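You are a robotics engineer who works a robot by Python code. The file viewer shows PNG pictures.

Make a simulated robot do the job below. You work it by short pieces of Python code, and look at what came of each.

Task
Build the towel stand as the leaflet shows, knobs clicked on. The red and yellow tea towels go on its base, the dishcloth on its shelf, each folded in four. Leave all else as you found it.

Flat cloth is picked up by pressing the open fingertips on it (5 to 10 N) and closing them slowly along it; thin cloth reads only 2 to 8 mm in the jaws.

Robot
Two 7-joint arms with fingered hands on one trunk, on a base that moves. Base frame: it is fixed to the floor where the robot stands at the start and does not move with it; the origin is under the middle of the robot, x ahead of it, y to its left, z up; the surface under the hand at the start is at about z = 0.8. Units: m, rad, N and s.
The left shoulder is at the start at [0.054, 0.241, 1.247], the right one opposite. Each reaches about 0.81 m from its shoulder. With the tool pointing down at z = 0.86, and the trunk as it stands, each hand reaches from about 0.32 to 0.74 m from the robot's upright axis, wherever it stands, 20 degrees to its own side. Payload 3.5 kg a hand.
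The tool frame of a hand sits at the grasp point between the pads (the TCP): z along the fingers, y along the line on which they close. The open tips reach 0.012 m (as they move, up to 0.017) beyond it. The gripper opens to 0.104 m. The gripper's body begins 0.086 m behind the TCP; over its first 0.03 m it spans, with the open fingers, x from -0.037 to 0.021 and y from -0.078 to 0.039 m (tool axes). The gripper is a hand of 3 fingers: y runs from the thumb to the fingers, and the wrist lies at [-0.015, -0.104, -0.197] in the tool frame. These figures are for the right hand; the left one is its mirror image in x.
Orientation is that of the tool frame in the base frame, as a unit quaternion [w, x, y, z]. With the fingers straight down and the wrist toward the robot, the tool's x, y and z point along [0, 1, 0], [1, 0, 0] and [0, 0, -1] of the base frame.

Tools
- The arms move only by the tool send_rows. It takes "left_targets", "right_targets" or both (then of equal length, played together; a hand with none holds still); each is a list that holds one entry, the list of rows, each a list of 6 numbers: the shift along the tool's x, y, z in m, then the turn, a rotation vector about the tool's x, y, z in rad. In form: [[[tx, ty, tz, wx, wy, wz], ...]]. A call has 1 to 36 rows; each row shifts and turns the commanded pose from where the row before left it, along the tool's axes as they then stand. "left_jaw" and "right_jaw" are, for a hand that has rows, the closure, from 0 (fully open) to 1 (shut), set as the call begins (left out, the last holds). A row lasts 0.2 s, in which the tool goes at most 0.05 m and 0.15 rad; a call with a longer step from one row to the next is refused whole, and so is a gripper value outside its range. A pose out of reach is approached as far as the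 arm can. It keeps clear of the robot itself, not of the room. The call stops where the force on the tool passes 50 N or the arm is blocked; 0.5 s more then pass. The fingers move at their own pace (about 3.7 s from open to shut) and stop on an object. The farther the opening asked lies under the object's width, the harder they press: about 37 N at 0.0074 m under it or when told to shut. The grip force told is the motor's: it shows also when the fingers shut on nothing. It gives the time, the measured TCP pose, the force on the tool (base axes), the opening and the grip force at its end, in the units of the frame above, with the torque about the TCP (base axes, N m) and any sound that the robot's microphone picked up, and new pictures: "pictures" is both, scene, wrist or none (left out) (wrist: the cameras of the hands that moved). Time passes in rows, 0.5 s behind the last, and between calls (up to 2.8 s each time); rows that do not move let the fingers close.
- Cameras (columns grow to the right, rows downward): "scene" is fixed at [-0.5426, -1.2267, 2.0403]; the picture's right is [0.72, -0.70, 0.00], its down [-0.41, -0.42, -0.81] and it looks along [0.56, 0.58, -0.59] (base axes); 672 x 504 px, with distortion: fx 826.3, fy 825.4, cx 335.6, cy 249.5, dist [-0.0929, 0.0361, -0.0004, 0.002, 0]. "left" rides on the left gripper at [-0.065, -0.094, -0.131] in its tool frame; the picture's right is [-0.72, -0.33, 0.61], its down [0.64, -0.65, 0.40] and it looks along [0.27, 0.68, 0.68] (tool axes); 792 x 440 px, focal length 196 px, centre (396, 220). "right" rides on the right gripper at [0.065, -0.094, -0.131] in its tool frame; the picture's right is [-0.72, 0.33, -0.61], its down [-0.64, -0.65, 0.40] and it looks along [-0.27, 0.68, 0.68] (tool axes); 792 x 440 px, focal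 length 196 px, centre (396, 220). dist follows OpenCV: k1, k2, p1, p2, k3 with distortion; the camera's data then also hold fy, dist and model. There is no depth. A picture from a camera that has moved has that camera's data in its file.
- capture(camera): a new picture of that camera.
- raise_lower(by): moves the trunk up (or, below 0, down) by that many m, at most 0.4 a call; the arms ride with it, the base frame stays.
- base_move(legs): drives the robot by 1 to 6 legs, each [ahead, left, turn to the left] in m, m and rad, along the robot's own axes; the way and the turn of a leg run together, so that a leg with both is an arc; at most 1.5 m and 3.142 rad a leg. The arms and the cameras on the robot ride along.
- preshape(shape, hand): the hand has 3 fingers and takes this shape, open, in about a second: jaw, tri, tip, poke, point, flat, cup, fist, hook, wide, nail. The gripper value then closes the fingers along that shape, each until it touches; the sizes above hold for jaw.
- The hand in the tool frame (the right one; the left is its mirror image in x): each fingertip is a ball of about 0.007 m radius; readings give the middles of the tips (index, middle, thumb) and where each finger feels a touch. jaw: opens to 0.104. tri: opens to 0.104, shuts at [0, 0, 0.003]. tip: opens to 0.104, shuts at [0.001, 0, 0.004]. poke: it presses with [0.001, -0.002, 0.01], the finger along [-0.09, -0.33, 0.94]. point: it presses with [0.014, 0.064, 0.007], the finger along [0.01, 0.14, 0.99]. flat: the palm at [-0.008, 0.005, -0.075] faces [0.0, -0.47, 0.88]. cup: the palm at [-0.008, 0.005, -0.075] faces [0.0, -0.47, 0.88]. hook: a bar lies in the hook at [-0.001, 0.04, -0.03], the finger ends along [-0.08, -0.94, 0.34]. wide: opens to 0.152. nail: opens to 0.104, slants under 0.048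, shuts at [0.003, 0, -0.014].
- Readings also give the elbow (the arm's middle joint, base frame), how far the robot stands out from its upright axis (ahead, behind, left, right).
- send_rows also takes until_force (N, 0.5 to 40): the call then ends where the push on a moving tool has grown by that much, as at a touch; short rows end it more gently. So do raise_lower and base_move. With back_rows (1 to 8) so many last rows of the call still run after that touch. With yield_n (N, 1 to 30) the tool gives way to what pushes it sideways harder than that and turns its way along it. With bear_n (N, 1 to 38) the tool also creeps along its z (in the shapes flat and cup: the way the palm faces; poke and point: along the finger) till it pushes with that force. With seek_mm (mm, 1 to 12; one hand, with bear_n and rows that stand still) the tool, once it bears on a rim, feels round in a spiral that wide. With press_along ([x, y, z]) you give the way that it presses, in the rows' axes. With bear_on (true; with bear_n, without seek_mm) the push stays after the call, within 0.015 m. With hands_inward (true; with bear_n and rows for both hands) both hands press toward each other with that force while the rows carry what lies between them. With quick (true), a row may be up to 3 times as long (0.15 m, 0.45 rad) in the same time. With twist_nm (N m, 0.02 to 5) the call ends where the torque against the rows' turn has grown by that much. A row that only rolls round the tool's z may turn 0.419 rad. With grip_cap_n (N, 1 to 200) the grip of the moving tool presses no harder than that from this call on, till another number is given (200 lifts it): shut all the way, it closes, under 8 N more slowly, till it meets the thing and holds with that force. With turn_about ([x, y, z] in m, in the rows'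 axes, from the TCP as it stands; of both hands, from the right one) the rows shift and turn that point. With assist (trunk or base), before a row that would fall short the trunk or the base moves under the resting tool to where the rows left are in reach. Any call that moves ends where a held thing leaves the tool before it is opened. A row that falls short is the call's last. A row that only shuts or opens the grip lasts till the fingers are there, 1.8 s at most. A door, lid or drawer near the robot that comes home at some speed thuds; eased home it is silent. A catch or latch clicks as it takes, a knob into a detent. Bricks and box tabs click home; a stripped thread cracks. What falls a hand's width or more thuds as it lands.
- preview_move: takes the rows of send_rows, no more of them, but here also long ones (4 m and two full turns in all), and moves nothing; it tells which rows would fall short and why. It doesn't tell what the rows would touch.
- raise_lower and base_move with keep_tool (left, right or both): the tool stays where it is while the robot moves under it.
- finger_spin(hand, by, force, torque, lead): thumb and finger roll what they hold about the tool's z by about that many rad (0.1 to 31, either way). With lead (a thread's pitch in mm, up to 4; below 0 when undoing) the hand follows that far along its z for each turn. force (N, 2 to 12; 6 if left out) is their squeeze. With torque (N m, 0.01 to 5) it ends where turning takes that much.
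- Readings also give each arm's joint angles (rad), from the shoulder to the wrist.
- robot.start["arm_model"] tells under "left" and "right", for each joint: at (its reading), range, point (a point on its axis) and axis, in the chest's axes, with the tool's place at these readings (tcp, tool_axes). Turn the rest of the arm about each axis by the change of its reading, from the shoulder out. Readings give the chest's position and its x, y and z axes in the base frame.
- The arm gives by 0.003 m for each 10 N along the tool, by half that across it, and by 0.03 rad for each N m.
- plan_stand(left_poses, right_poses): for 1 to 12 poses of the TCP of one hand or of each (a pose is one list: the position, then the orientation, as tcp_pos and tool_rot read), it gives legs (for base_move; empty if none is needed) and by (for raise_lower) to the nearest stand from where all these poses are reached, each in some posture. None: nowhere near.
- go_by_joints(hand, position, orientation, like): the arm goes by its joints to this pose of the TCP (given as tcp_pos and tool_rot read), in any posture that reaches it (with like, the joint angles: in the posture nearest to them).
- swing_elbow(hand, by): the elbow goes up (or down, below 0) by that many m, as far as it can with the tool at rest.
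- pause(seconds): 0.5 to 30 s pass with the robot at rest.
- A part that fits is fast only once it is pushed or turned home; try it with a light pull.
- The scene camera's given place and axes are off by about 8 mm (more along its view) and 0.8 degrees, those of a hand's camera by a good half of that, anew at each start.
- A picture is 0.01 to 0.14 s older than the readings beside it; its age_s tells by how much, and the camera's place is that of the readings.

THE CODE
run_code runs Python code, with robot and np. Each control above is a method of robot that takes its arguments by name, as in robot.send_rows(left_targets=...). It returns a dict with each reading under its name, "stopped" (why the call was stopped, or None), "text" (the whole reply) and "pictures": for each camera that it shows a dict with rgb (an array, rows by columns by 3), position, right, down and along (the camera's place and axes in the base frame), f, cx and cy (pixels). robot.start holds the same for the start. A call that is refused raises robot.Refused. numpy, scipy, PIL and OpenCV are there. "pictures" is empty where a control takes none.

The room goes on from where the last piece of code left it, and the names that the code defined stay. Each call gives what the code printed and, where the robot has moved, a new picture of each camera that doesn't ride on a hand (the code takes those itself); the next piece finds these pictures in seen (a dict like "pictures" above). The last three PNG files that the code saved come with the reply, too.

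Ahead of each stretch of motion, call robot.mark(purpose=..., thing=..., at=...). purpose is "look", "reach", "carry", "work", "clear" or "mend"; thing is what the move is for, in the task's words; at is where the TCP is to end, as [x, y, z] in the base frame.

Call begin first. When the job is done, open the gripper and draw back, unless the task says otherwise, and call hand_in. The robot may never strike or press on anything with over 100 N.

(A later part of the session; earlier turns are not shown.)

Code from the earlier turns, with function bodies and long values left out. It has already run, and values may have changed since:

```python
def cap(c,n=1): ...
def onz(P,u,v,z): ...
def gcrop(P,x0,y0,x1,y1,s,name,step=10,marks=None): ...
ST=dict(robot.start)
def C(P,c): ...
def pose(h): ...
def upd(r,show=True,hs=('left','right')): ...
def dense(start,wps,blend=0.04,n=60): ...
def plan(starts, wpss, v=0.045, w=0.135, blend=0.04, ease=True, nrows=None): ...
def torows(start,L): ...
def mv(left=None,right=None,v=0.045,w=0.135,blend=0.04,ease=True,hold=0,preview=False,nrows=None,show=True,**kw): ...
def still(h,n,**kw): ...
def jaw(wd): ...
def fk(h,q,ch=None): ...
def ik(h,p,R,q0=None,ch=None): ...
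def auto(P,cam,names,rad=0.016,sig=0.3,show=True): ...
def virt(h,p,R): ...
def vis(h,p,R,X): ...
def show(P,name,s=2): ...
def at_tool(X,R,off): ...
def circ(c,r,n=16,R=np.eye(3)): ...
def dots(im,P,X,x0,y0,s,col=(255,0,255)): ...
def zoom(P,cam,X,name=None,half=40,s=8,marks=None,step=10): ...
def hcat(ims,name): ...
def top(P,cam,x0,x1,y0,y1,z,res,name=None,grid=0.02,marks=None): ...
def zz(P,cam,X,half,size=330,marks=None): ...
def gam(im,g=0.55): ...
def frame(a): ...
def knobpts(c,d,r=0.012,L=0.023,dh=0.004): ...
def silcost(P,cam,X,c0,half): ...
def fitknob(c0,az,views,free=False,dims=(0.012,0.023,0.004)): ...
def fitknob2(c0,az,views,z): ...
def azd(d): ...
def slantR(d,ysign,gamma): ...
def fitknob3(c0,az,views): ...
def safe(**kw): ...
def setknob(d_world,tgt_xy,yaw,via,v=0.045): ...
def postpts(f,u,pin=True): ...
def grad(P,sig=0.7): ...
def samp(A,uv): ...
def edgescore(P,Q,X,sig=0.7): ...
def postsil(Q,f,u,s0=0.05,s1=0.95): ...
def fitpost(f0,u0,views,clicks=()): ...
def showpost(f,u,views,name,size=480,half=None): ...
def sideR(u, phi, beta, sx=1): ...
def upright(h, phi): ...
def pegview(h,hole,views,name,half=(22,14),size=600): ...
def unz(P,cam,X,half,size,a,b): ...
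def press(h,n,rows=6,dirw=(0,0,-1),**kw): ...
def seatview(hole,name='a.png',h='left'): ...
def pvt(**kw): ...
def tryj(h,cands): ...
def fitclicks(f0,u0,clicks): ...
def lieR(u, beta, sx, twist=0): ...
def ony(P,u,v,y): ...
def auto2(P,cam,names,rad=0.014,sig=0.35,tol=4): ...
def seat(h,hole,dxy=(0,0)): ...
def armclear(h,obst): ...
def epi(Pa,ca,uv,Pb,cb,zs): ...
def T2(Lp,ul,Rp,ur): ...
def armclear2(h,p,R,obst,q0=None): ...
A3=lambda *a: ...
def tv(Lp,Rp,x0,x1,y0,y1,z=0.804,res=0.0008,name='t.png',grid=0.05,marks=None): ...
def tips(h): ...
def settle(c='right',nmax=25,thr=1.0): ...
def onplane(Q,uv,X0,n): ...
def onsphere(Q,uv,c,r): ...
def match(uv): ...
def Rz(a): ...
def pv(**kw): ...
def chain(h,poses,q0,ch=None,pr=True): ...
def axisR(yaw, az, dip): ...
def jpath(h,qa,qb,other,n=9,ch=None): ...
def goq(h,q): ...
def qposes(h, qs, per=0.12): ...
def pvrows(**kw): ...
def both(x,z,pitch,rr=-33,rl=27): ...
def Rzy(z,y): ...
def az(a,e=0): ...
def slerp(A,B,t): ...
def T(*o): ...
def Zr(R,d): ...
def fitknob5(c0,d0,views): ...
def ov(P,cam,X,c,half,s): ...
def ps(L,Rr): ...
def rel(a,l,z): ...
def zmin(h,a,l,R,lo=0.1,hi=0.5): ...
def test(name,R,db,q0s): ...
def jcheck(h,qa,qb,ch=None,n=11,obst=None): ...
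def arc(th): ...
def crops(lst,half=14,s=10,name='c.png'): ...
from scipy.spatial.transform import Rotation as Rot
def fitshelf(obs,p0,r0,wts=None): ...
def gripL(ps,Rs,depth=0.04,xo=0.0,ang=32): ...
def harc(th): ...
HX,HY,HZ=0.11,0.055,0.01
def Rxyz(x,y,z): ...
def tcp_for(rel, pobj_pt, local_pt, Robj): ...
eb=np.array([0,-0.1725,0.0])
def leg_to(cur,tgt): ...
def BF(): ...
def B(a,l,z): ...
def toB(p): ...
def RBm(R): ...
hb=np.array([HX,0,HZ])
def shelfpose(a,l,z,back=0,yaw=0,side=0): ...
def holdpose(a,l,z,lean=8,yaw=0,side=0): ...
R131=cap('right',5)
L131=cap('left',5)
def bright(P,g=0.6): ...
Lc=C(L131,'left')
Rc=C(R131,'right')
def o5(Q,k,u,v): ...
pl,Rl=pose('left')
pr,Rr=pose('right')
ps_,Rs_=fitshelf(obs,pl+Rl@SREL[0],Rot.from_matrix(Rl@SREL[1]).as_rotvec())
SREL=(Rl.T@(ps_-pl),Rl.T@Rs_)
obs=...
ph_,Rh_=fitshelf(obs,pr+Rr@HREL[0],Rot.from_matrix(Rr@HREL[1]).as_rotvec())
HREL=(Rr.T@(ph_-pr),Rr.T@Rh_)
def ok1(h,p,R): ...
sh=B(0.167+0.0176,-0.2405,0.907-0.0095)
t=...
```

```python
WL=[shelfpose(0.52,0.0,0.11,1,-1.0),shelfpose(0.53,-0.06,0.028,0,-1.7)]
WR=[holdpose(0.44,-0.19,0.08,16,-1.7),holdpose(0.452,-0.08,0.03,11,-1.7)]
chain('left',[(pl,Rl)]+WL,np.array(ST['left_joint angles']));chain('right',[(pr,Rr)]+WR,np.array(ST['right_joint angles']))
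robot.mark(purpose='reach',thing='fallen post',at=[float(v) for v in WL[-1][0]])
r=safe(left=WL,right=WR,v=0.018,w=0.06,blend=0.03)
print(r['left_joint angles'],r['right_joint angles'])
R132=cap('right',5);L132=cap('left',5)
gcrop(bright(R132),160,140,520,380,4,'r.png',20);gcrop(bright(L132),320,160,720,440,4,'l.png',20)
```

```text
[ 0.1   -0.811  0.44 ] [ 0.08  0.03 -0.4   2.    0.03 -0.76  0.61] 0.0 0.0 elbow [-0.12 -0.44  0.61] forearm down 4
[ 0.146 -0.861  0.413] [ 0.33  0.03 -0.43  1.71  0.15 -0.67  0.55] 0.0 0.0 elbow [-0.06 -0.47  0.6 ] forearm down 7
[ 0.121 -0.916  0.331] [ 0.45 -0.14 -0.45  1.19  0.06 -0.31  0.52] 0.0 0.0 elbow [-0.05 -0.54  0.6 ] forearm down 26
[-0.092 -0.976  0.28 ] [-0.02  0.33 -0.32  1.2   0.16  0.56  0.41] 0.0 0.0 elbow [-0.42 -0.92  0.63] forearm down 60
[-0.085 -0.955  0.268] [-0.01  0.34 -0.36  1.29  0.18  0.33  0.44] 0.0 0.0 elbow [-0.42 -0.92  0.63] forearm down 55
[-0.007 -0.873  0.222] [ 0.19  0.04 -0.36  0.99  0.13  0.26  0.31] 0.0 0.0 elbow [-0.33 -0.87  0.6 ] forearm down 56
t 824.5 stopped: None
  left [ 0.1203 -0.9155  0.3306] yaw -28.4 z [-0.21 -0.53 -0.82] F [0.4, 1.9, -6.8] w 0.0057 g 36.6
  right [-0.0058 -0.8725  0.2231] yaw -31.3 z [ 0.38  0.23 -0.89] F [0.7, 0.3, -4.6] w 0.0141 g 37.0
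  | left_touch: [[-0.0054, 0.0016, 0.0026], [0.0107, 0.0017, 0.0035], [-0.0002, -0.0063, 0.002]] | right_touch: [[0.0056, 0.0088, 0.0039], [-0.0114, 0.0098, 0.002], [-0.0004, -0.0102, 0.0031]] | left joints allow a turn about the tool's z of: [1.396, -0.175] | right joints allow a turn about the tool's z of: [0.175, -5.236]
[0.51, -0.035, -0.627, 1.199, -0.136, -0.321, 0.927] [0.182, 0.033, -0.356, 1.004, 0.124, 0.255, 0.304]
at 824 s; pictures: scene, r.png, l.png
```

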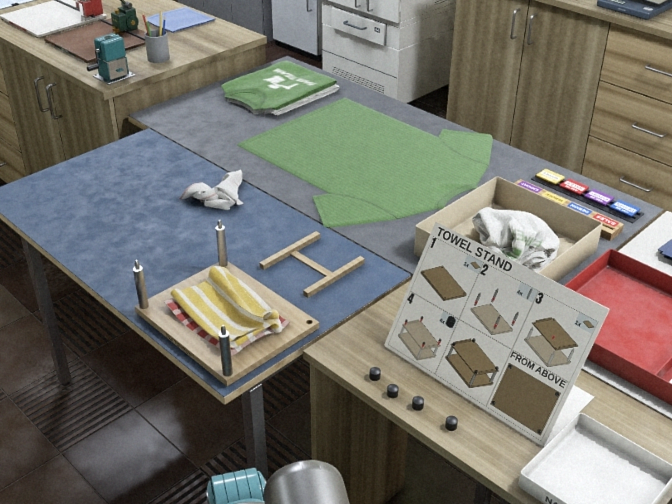

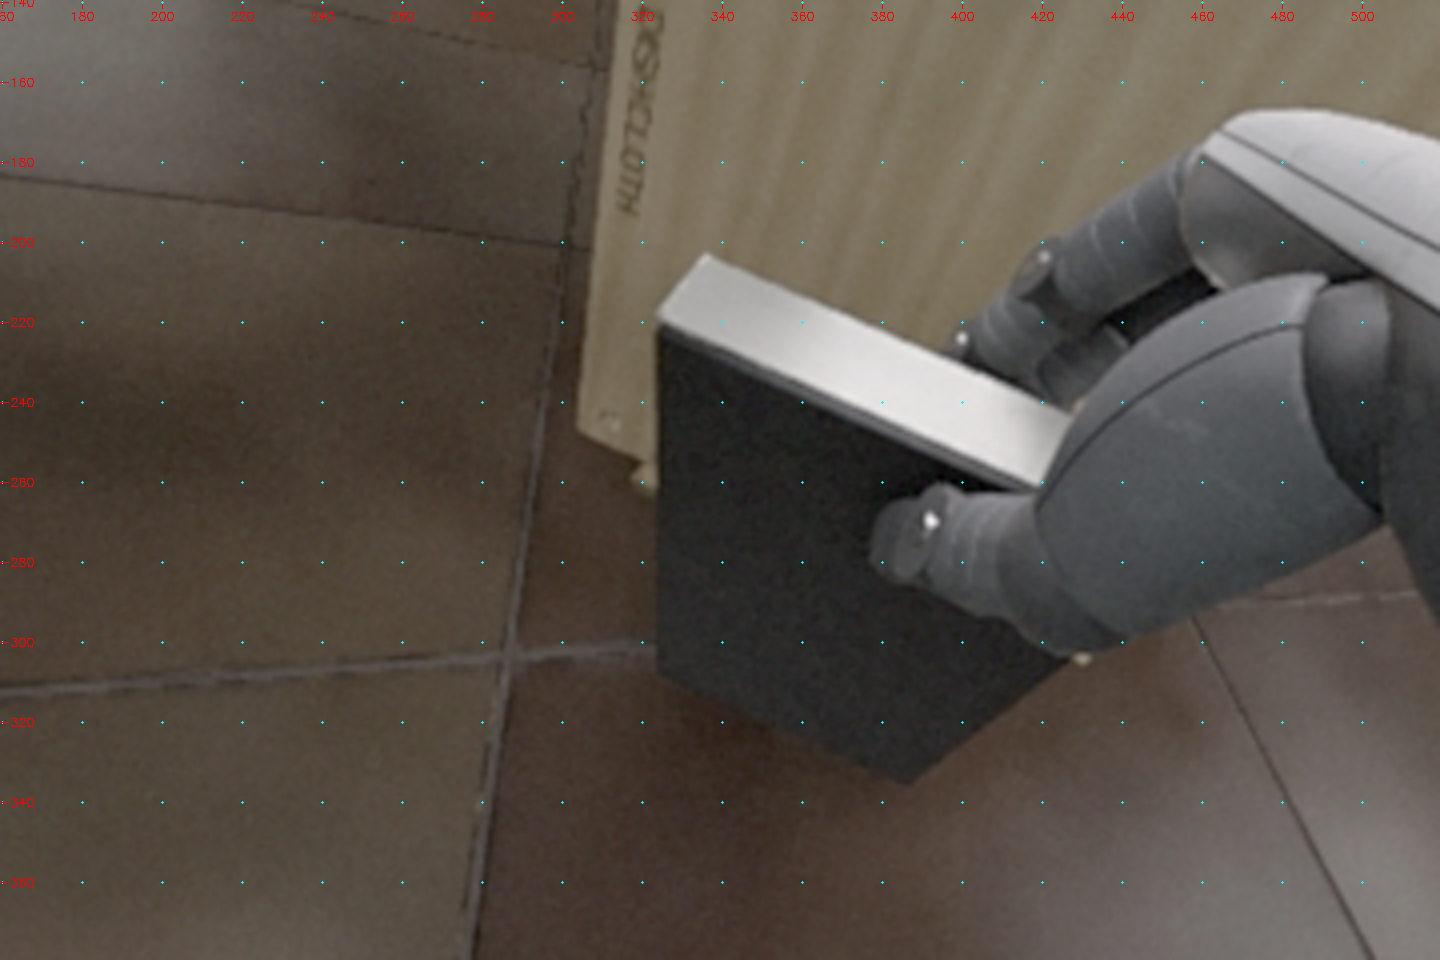

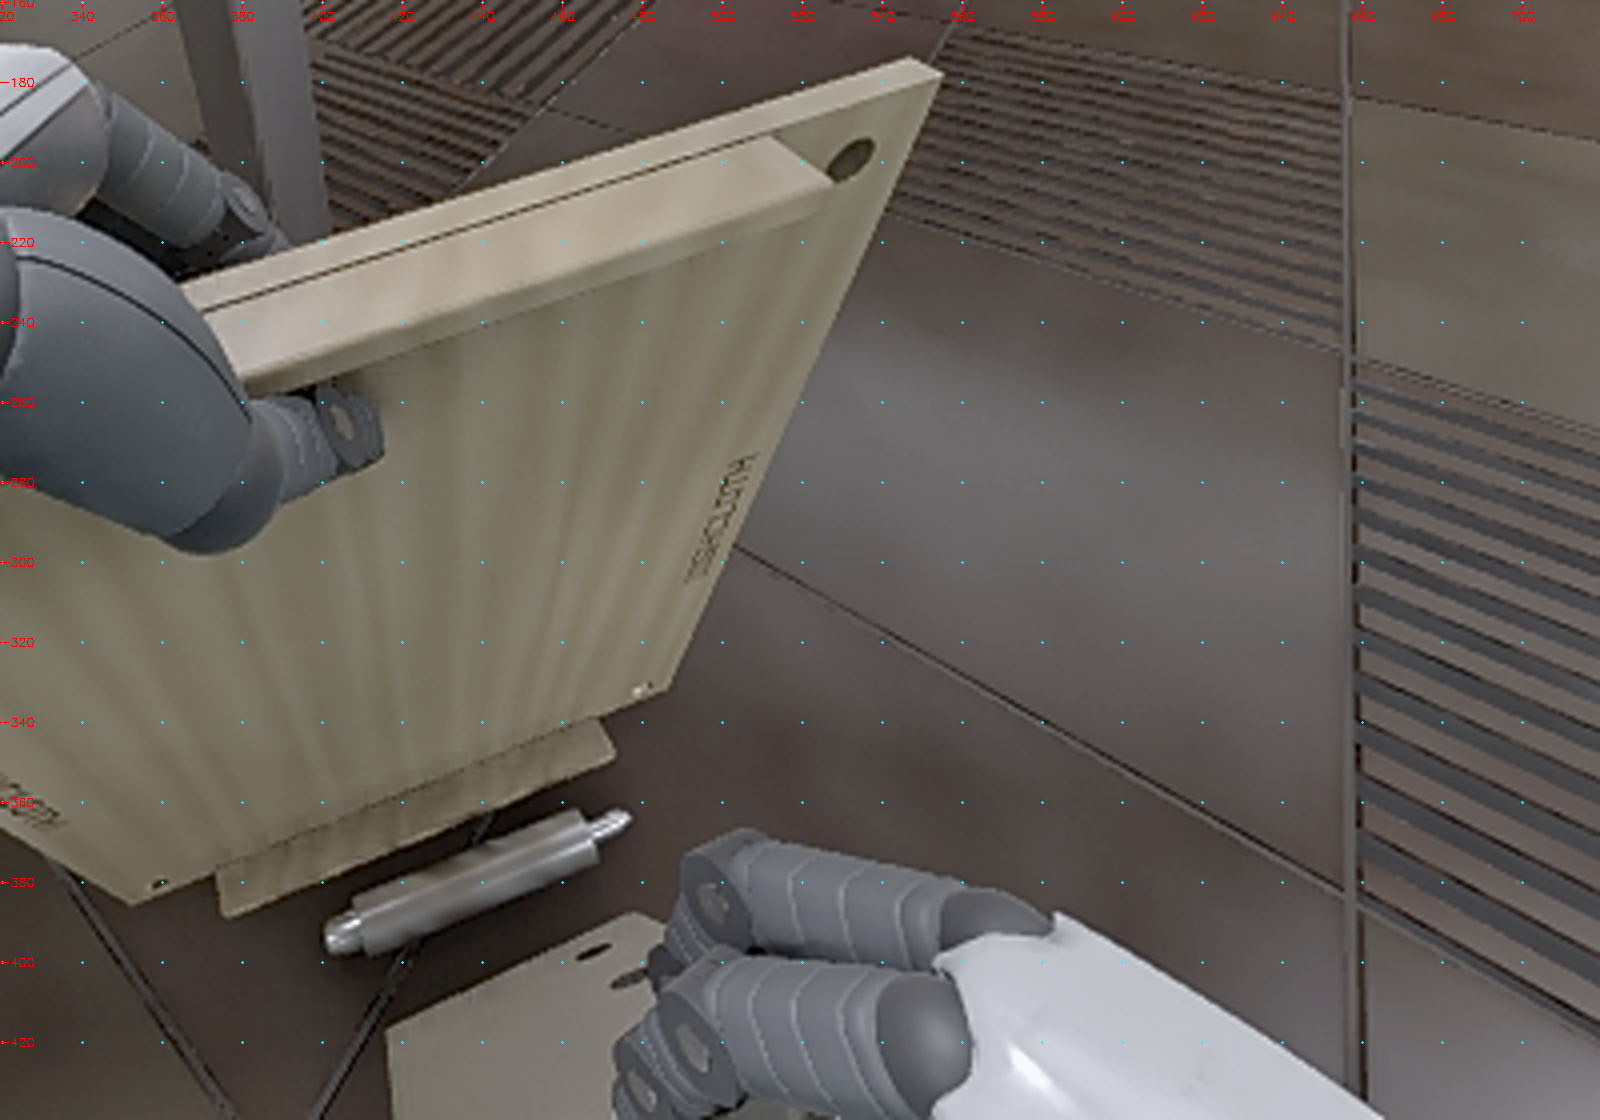

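```python
Lc=C(L132,'left');Rc=C(R132,'right')
def fz(Q,u,v,z): return np.round(toB(onz(Q,u-0.5,v-0.5,z)),4)
print('ledge',fz(Lc,376.5,389.5,0.034),fz(Lc,473.75,349.25,0.034))
print('post',fz(Lc,410,391.25,0.011),fz(Lc,467.5,368.75,0.011))
print('holder',fz(Lc,416.5,417.5,0.03),fz(Lc,479,387.75,0.03))
pl,Rl=pose('left');pr,Rr=pose('right')
obs=[o5(Rc,'NR',312,245),o5(Rc,(-0.135,-0.1725,0),303.8,247.5),o5(Lc,'FL',533,199.8),o5(Lc,'FR',480.3,332),o5(Lc,'NR',360,381),o5(Lc,(0.135,0.1725,0),555.5,178.3),o5(Lc,(-0.095,-0.1665,0.015),376.2,389.3),o5(Lc,(0.095,-0.1665,0.015),473.75,349.25)]
ps_,Rs_=fitshelf(obs,pl+Rl@SREL[0],Rot.from_matrix(Rl@SREL[1]).as_rotvec())
SREL=(Rl.T@(ps_-pl),Rl.T@Rs_)
print('low edge',np.round(toB(ps_+Rs_@eb),4)); print(np.round(BF()[1].T@Rs_,3)); print('tcp in shelf',np.round(Rs_.T@(pl-ps_),4))
obs=[o5(Rc,(HX,HY,-HZ),323.5,307.5),o5(Rc,(HX,-HY,-HZ),386.5,335.8),o5(Rc,(-HX,HY,-HZ),324,220.5),o5(Rc,(-HX,HY,HZ),336.3,203.3),o5(Lc,(HX,HY,HZ),416.5,417.5),o5(Lc,(HX,-HY,HZ),479,387.75)]
ph_,Rh_=fitshelf(obs,pr+Rr@HREL[0],Rot.from_matrix(Rr@HREL[1]).as_rotvec())
print('low edge',np.round(toB(ph_+Rh_@hb),4)); print(np.round(BF()[1].T@Rh_,3));print('tcp in holder',np.round(Rh_.T@(pr-ph_),4))
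```

```text
ledge [0.5124 0.0271 0.034 ] [ 0.5085 -0.1601  0.034 ]
post [ 0.4948 -0.0261  0.011 ] [ 0.4898 -0.138   0.011 ]
holder [ 0.4593 -0.0253  0.03  ] [ 0.459  -0.1373  0.03  ]
res mm [ 2.3  0.8  1.8  0.8  0.1 -0.4  0.8  2.8 -1.5  3.   0.1 -0.3 -1.5 -1.4 -1.2 -2.5]
low edge [ 0.5275 -0.0664  0.0248]
[[-0.019  0.022 -1.   ]
 [-1.    -0.007  0.018]
 [-0.007  1.     0.022]]
tcp in shelf [-0.0082  0.1334 -0.0008]
res mm [ 0.4 -0.1  3.4  1.5 -0.7 -0.   0.7  0.  -1.2  0.1 -2.1  1. ]
low edge [ 0.459  -0.0796  0.0341]
[[ 0.238  0.005  0.971]
 [-0.006  1.    -0.004]
 [-0.971 -0.005  0.238]]
tcp in holder [-0.0866 -0.006   0.0018]
at 824 s; pictures: none, as the robot has not moved
```

```python
robot.mark(purpose='work',thing='fallen post',at=[float(v) for v in shelfpose(0.528,-0.065,0,0.5,-2.3)[0]])
r=safe(left=[shelfpose(0.528,-0.065,0.008,0.5,-2.3),shelfpose(0.528,-0.065,-0.012,0.5,-2.3)],v=0.004,w=0.02,until_force=8,ease=False)
print(toB(pose('left')[0]),r['left_joint angles'])
pr,Rr=pose('right');Rr2=RBm(Rxyz(0,0,-2.0))@BF()[1].T@Rr
o,RB=BF();hF_=RB@Rxyz(0,0,-2.3)@[1,0,0.];up=np.array([0,0,1.])
r=safe(right=[(pr+0.012*hF_-0.02*up,Rr2),(pr+0.012*hF_-0.036*up,Rr2)],v=0.004,w=0.02,until_force=3.5,ease=False)
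print(toB(pose('right')[0]),r['right_joint angles'])
L133=cap('left',5);gcrop(bright(L133),340,320,540,440,7,'l.png',10)
```

```text
t 827.0 stopped: stopped in row 10 (left hand): the force on the tool changed by as much as was asked; the commanded pose now lies on the row's line, as far along as the tool got
  left [ 0.1187 -0.9117  0.3039] yaw -29.4 z [-0.21 -0.53 -0.82] F [0.2, 0.5, -5.1] w 0.0057 g 37.3
  | left_touch: [[-0.0063, 0.0025, 0.0015], [0.0112, 0.0014, 0.0036], [-0.0017, -0.0056, 0.0016]] | right_touch: [[0.0059, 0.0094, 0.0035], [-0.0112, 0.0104, 0.002], [0.0003, -0.0113, 0.0032]] | left joints allow a turn about the tool's z of: [1.047, -0.175] | stopped in row 10 (left hand): the force on the tool changed by as much as was asked; the commanded pose now lies on the row's line, as far along as the tool got
[ 0.53194919 -0.05788007  0.3039    ] [0.564, -0.026, -0.681, 1.035, -0.25, -0.187, 1.094]
t 829.5 stopped: stopped in row 10 (right hand): the force on the tool changed by as much as was asked; the commanded pose now lies on the row's line, as far along as the tool got
  right [ 0.0039 -0.8783  0.1955] yaw -33.6 z [ 0.39  0.22 -0.89] F [0.0, 0.3, -2.4] w 0.0141 g 36.8
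  | left_touch: [[-0.0061, 0.0021, 0.0023], [0.0107, 0.0018, 0.003], [-0.0011, -0.006, 0.0018]] | right_touch: [[0.0056, 0.0107, 0.003], [-0.0107, 0.0099, 0.0021], [0.001, -0.011, 0.0026]] | right joints allow a turn about the tool's z of: [0.175, -0.698] | stopped in row 10 (right hand): the force on the tool changed by as much as was asked; the commanded pose now lies on the row's line, as far along as the tool got
[ 0.415453   -0.08477315  0.1955    ] [0.33, -0.021, -0.351, 0.691, 0.133, 0.412, 0.325]
at 829 s; pictures: scene, l.png
```

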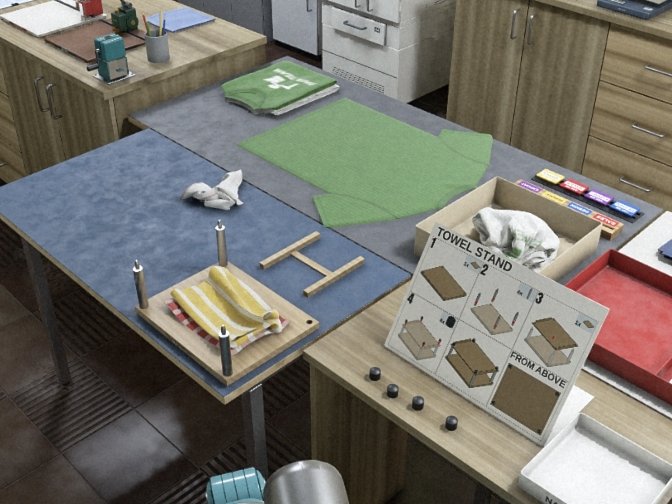

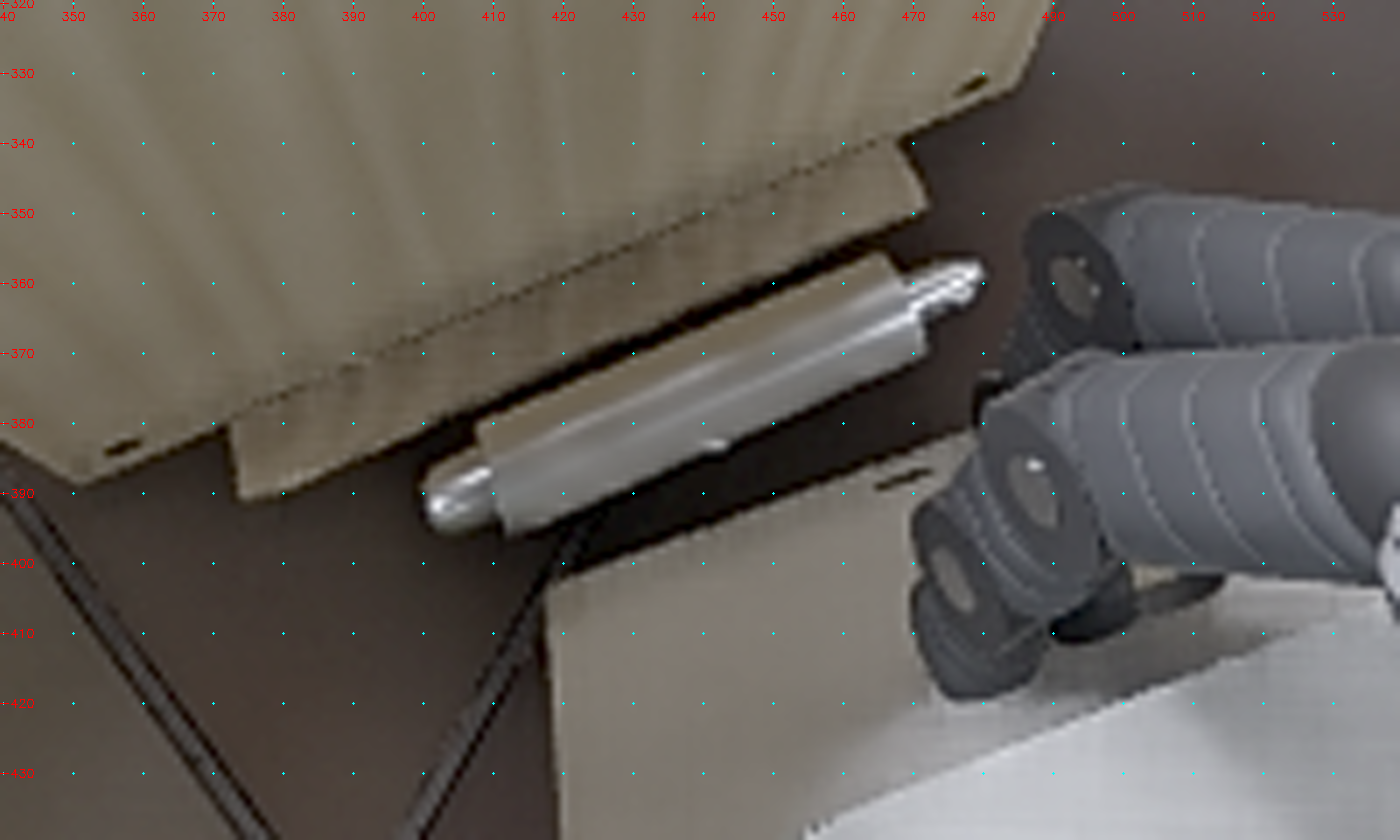

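```python
Lc=C(L133,'left')
print('ledge',fz(Lc,374.3,391.4,0.006),fz(Lc,472.6,350,0.006))
print('post',fz(Lc,410,388.9,0.011),fz(Lc,469.3,363.3,0.011))
print('holder',fz(Lc,417.9,403.6,0.005),fz(Lc,478.6,381.7,0.005))
r=press('left',8,rows=5,bear_on=True)
print(toB(pose('left')[0]),r.get('left_mean force'),r.get('right_mean force'))
```

```text
ledge [0.5126 0.0339 0.006 ] [ 0.5061 -0.1556  0.006 ]
post [ 0.4938 -0.0254  0.011 ] [ 0.49   -0.1369  0.011 ]
holder [ 0.4732 -0.0305  0.005 ] [ 0.4637 -0.1377  0.005 ]
t 830.8 stopped: None
  left [ 0.119  -0.9134  0.3027] yaw -29.4 z [-0.21 -0.54 -0.82] F [-1.7, -2.5, 3.1] w 0.0059 g 37.1
  | left_mean force: [-1.29, -1.53, 1.11] | left_touch: [[-0.0059, 0.0021, 0.0017], [0.0102, 0.0024, 0.0022], [-0.0013, -0.0052, 0.0019]] | right_mean force: [0.3, 0.54, -3.49] | right_touch: [[0.0061, 0.0101, 0.0043], [-0.011, 0.01, 0.0013], [0.0009, -0.0113, 0.0025]] | left joints allow a turn about the tool's z of: [0.873, -0.175]
[ 0.53304091 -0.05921728  0.3027    ] [-1.29, -1.53, 1.11] [0.3, 0.54, -3.49]
at 831 s; pictures: scene
```

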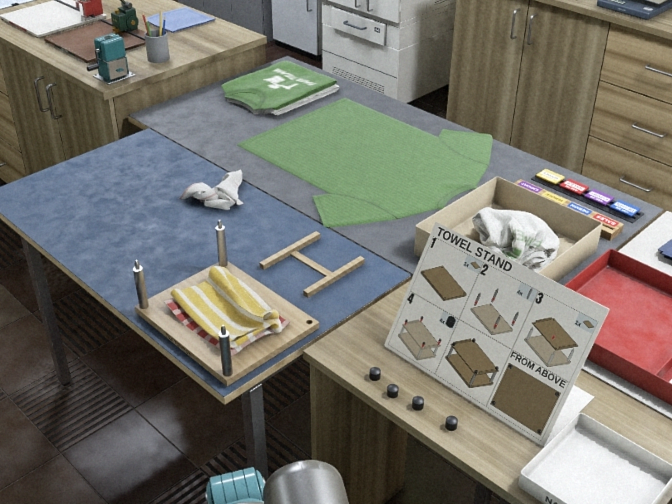

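```python
pr0,Rr=pose('right');Rr2=Rxyz(0,0,2.0)@Rr
robot.mark(purpose='work',thing='fallen post',at=[float(v) for v in pr0+0.05*hF_+0.022*up])
r=safe(right=[(pr0+0.002*hF_+0.002*up,Rr2),(pr0+0.020*hF_+0.002*up,Rr2),(pr0+0.034*hF_+0.0065*up,Rr2)],v=0.004,w=0.02,blend=0.002,hold=2)
print(toB(pose('right')[0]),r.get('left_mean force'),r.get('right_mean force'),r['right_ft_torque'])
L134=cap('left',5);gcrop(bright(L134),340,320,540,440,7,'l.png',10)
R134=cap('right',5);gcrop(bright(R134),280,180,480,360,5,'r.png',20)
```

```text
t 833.7 stopped: None
  right [ 0.033  -0.8961  0.2018] yaw -31.5 z [ 0.38  0.23 -0.9 ] F [-0.5, 1.0, -4.3] w 0.0141 g 36.6
  | left_mean force: [-0.18, -2.29, 4.59] | left_touch: [[-0.006, 0.0021, 0.0023], [0.0122, 0.0018, 0.0031], [-0.0002, -0.0057, 0.0023]] | right_mean force: [-0.18, 1.08, -4.23] | right_touch: [[0.0056, 0.0104, 0.0048], [-0.0107, 0.01, 0.0012], [0.0001, -0.0115, 0.0038]] | right joints allow a turn about the tool's z of: [0.175, -0.524]
[ 0.44953942 -0.08610204  0.2018    ] [-0.18, -2.29, 4.59] [-0.18, 1.08, -4.23] [0.01, 0.26, 0.01]
at 834 s; pictures: scene, l.png, r.png
```

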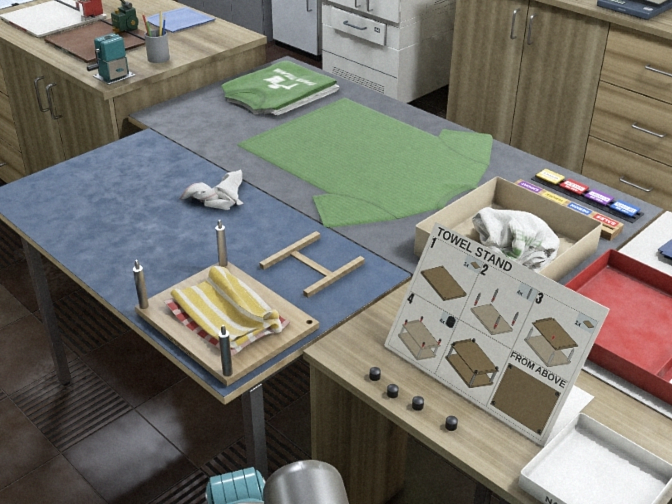

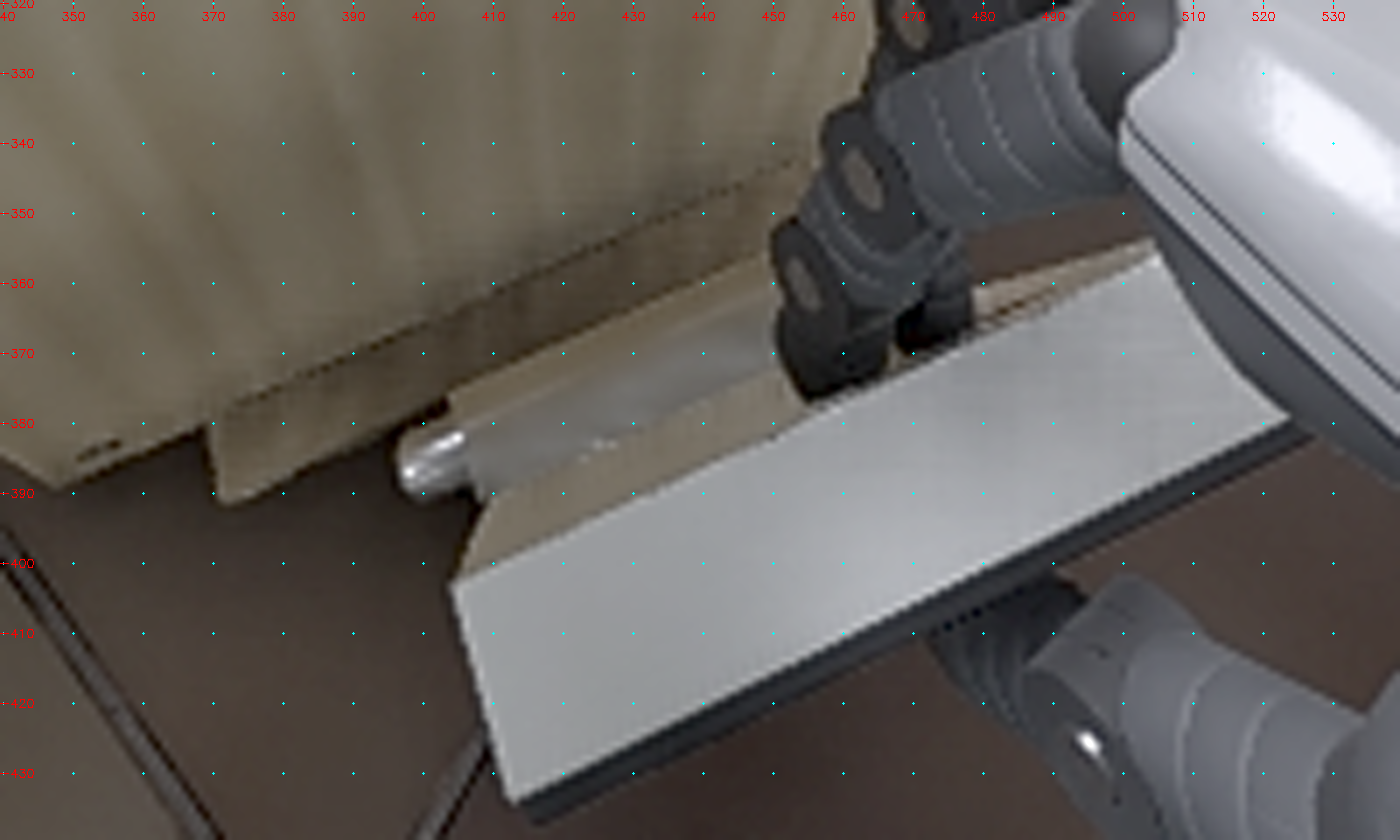

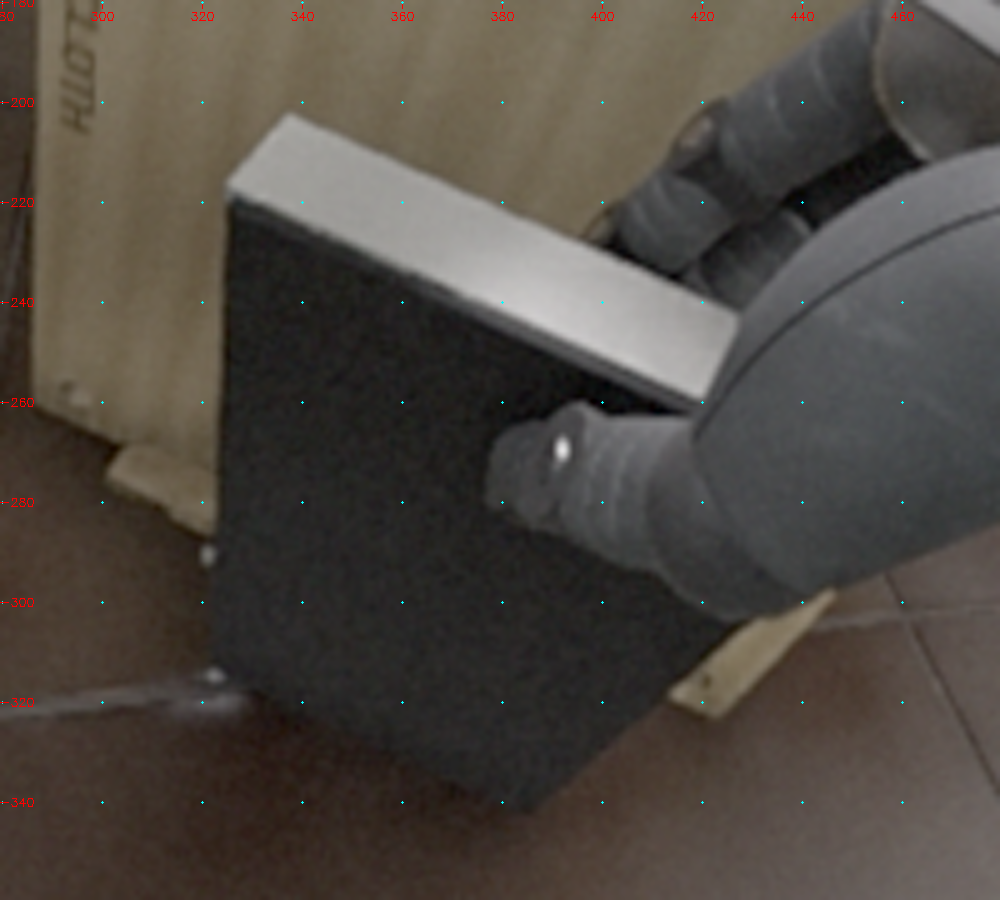

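```python
pr1,Rr1=pose('right');lF_=np.cross(up,hF_)
def pit(d): return Rot.from_rotvec(-lF_*np.radians(d)).as_matrix()@Rr1
print((pit(4)[:,2]-Rr1[:,2])@hF_)
r=safe(right=[(pr1+0.0005*up,pit(3.5)),(pr1+0.003*hF_+0.008*up,pit(4.5)),(pr1+0.007*hF_+0.014*up,pit(4.5))],v=0.002,w=0.015,blend=0.001,hold=2)
print(toB(pose('right')[0]),r.get('left_mean force'),r.get('right_mean force'),r['right_ft_torque'])
L135=cap('left',5);gcrop(bright(L135),340,320,540,440,7,'l.png',10)
R135=cap('right',5);gcrop(bright(R135),280,180,480,360,5,'r.png',20)
```

```text
0.061944407967271686
t 838.2 stopped: None
  right [ 0.0403 -0.8999  0.2152] yaw -31.4 z [ 0.44  0.2  -0.88] F [-0.8, 1.6, -4.0] w 0.0139 g 37.3
  | left_mean force: [-0.57, -1.84, 2.86] | left_touch: [[-0.0066, 0.0025, 0.0016], [0.0125, 0.0014, 0.0035], [0.0005, -0.006, 0.0024]] | right_mean force: [-0.46, 1.26, -3.55] | right_touch: [[0.0056, 0.0105, 0.0041], [-0.011, 0.0105, 0.0018], [0.0017, -0.0118, 0.0033]] | right joints allow a turn about the tool's z of: [0.175, -0.698]
[ 0.45776553 -0.08585478  0.2152    ] [-0.57, -1.84, 2.86] [-0.46, 1.26, -3.55] [0.05, 0.21, -0.08]
at 838 s; pictures: scene, l.png, r.png
```

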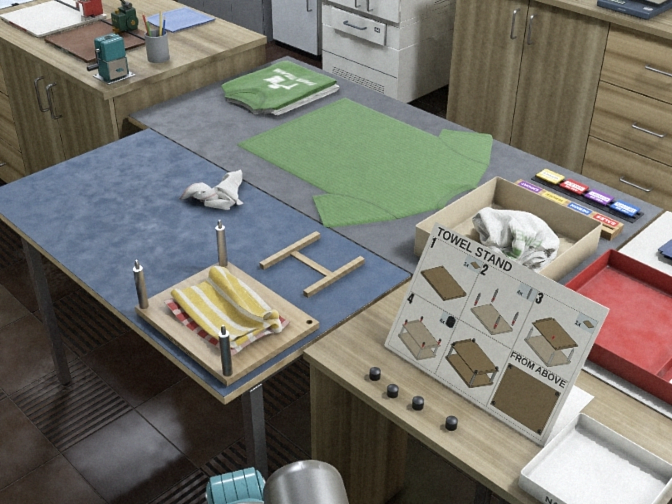

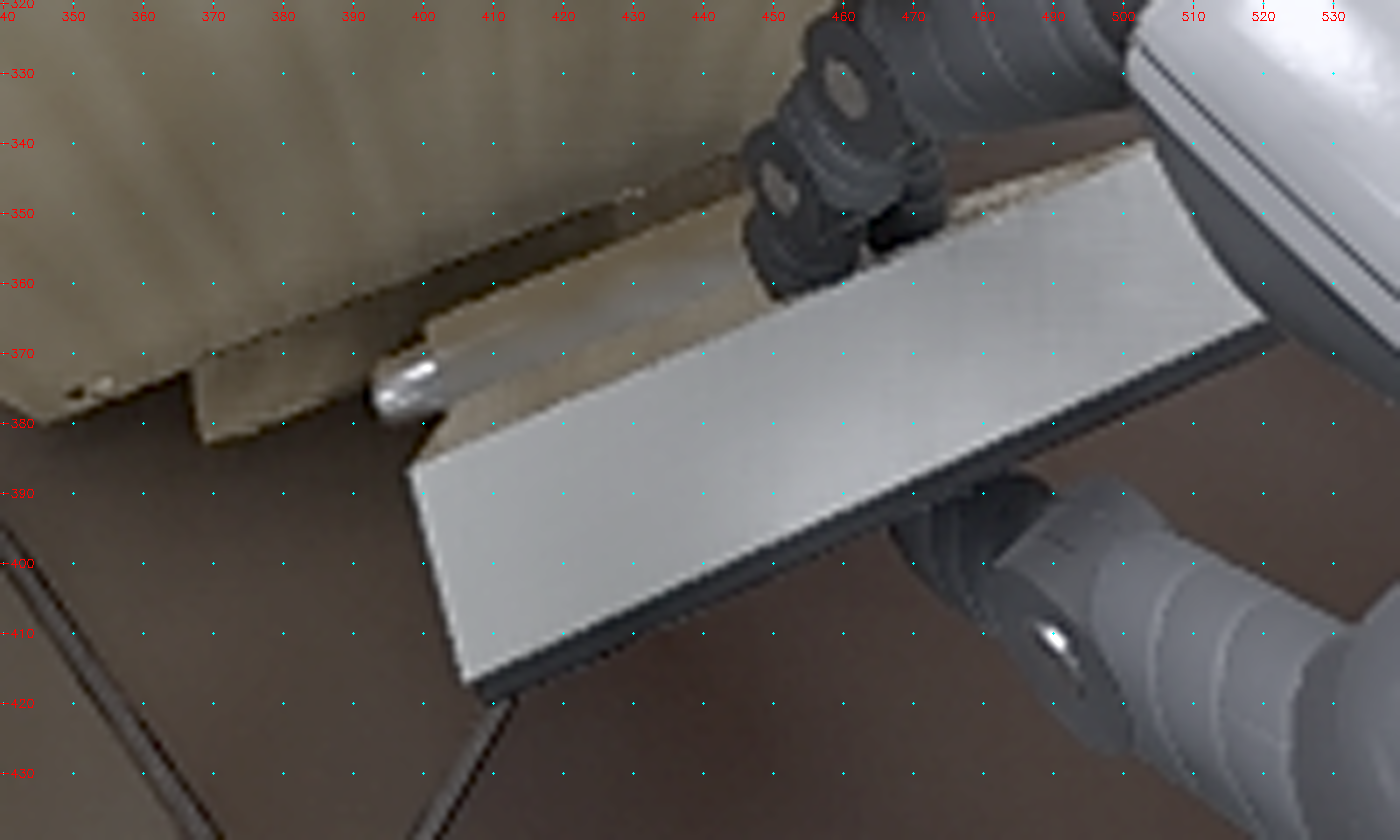

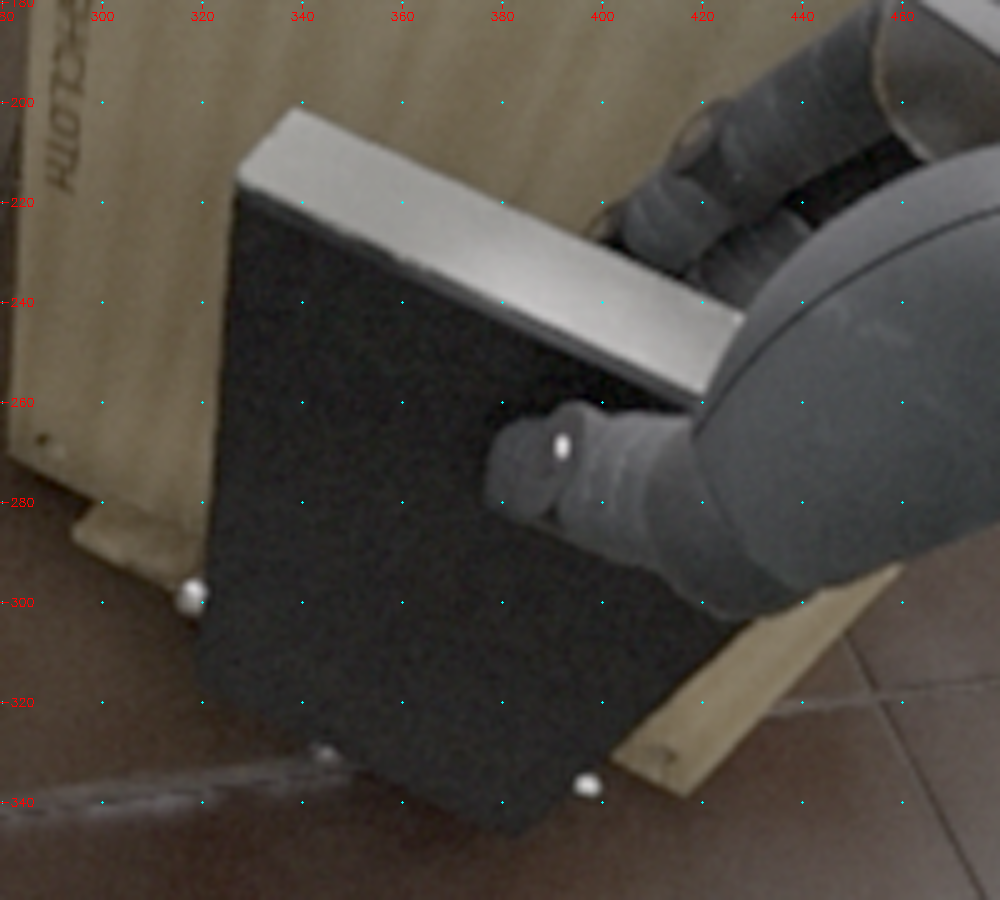

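```python
Lc=C(L135,'left');Rc=C(R135,'right')
print(toB(pose('left')[0]),np.round(BF()[1].T@pose('left')[1],3))
pl,Rl=pose('left');pr,Rr=pose('right')
gcrop(bright(L135),355,345,435,400,16,'l.png',5)
gcrop(bright(R135),280,270,340,320,16,'r.png',5)
gcrop(bright(R135),365,315,425,355,16,'r2.png',5)
```

```text
[ 0.53378793 -0.05891401  0.3032    ] [[ 0.06   0.995  0.083]
 [ 0.819 -0.002 -0.574]
 [-0.571  0.102 -0.814]]
at 838 s; pictures: l.png, r.png, r2.png
```

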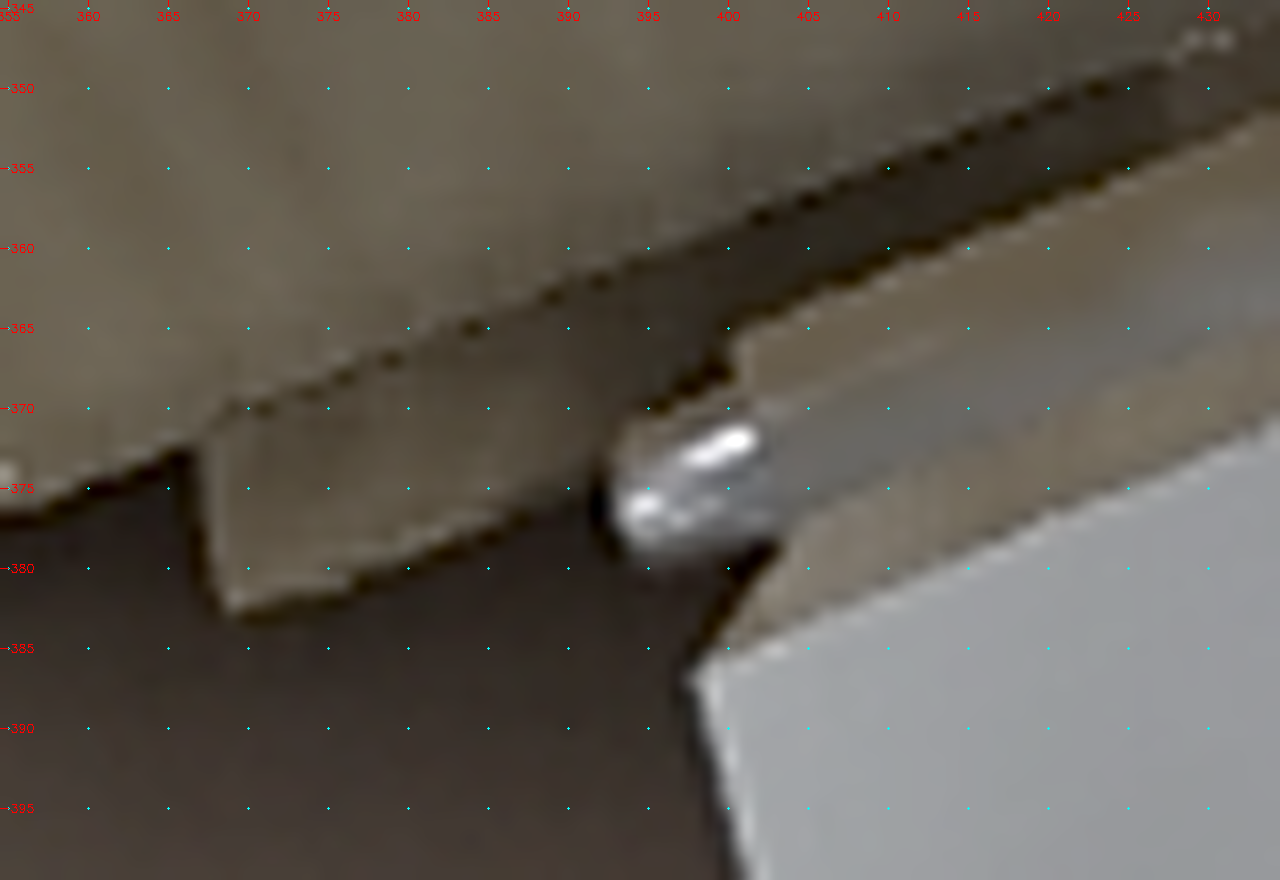

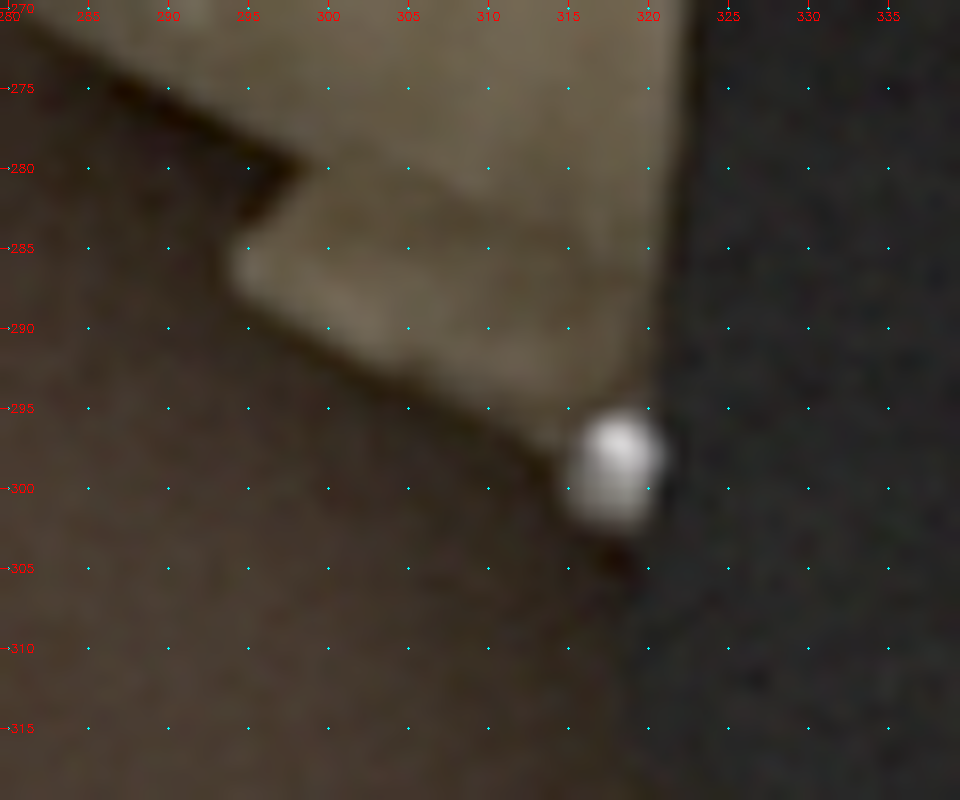

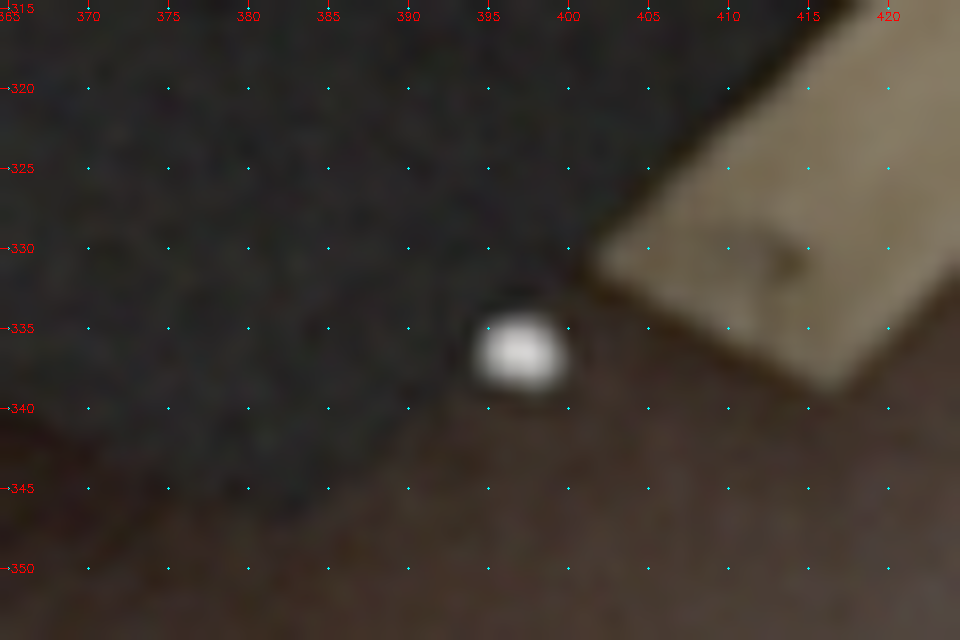

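```python
def TB(*o):
    X=T(*o)
    X=X[0] if isinstance(X,tuple) else X
    return np.round(toB(X),4)
print('ledge corner',TB((Lc,368.3,383),(Rc,293.7,285)),fz(Lc,368.8,383.5,0.006),fz(Rc,294.2,285.5,0.006))
print('peg end',TB((Lc,393,375.5),(Rc,315.3,298)))
for z in (0.011,0.014,0.017):
    print(z,'L',fz(Lc,393.5,376,z),'R',fz(Rc,315.8,298.5,z),'pin',fz(Rc,400,338.5,z),'far sil',fz(Lc,401,366,z),fz(Lc,434.5,351.5,z))
print('seam',fz(Lc,367,372,0.006),fz(Lc,428,349,0.006),'FRcorner',fz(Rc,417,339.5,0),'NRcorner',fz(Rc,281.5,271.5,0))
obs=[(Rc,(HX,HY,-HZ),318.5,315.5),(Rc,(HX,-HY,-HZ),382,347),o5(Rc,(-HX,HY,-HZ),326.6,216.8),o5(Rc,(-HX,HY,HZ),338.2,201),(Lc,(HX,HY,HZ),404,377.7),(Lc,(-HX,HY,HZ),397.5,386.5),o5(Lc,(-HX,-HY,HZ),504,340.3),o5(Lc,(-HX,HY,-HZ),408,420.7)]
ph_,Rh_=fitshelf(obs,pr+Rr@HREL[0],Rot.from_matrix(Rr@HREL[1]).as_rotvec())
print('low edge',np.round(toB(ph_+Rh_@[HX,HY,HZ]),4),np.round(toB(ph_+Rh_@[HX,-HY,HZ]),4)); print(np.round(BF()[1].T@Rh_,3));print('tcp in holder',np.round(Rh_.T@(pr-ph_),4))
```

```text
ledge corner [0.5311 0.0364 0.009 ] [0.532  0.0355 0.006 ] [0.5318 0.0392 0.006 ]
peg end [ 0.5255 -0.0068  0.009 ]
0.011 L [ 0.5258 -0.0094  0.011 ] R [ 0.5234 -0.0055  0.011 ] pin [ 0.5201 -0.1592  0.011 ] far sil [ 0.5348 -0.0267  0.011 ] [ 0.5338 -0.0931  0.011 ]
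0.014 L [ 0.5251 -0.0095  0.014 ] R [ 0.5215 -0.0061  0.014 ] pin [ 0.5183 -0.1584  0.014 ] far sil [ 0.534  -0.0268  0.014 ] [ 0.533  -0.0927  0.014 ]
0.017 L [ 0.5244 -0.0097  0.017 ] R [ 0.5196 -0.0067  0.017 ] pin [ 0.5164 -0.1575  0.017 ] far sil [ 0.5332 -0.0268  0.017 ] [ 0.5323 -0.0923  0.017 ]
seam [0.5493 0.035  0.006 ] [ 0.5431 -0.0842  0.006 ] FRcorner [ 0.5379 -0.1928  0.    ] NRcorner [0.5501 0.0766 0.    ]
res mm [-2.2  1.4  1.3 -0.1 -1.9  2.2 -0.4  3.5 -2.2 -0.8 -2.8  0.2  7.7 -5.1 -4.5 -0.8]
low edge [ 0.5157 -0.0253  0.0186] [ 0.5136 -0.1352  0.0195]
[[ 0.223  0.019  0.975]
 [-0.012  1.    -0.017]
 [-0.975 -0.008  0.223]]
tcp in holder [-0.0938 -0.0082 -0.0016]
at 838 s; pictures: none, as the robot has not moved
```

```python
pr2,Rr2=pose('right')
r=safe(right=[(pr2+0.005*hF_+0.0007*up,Rr2),(pr2+0.015*hF_+0.0035*up,Rr2)],v=0.0015,w=0.015,blend=0.001,hold=2)
print(toB(pose('right')[0]),r.get('left_mean force'),r.get('right_mean force'),r['right_ft_torque'])
L136=cap('left',5);gcrop(bright(L136),340,310,540,430,7,'l.png',10)
R136=cap('right',5);gcrop(bright(R136),270,240,450,370,7,'r.png',10)
```

```text
t 841.3 stopped: None
  right [ 0.0528 -0.9077  0.2202] yaw -31.4 z [ 0.44  0.2  -0.88] F [-0.2, 0.5, -2.1] w 0.0136 g 36.9
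  | left_mean force: [-0.9, -2.41, 2.72] | left_touch: [[-0.0046, 0.0019, 0.0019], [0.0094, 0.0012, 0.0034], [0.0005, -0.0062, 0.0018]] | right_mean force: [-0.07, 0.67, -2.18] | right_touch: [[0.0054, 0.0101, 0.004], [-0.0106, 0.0098, 0.0018], [-0.0002, -0.0108, 0.0027]] | right joints allow a turn about the tool's z of: [0.175, -0.698]
[ 0.47248262 -0.08655997  0.2202    ] [-0.9, -2.41, 2.72] [-0.07, 0.67, -2.18] [0.11, 0.19, 0.08]
at 841 s; pictures: scene, l.png, r.png
```

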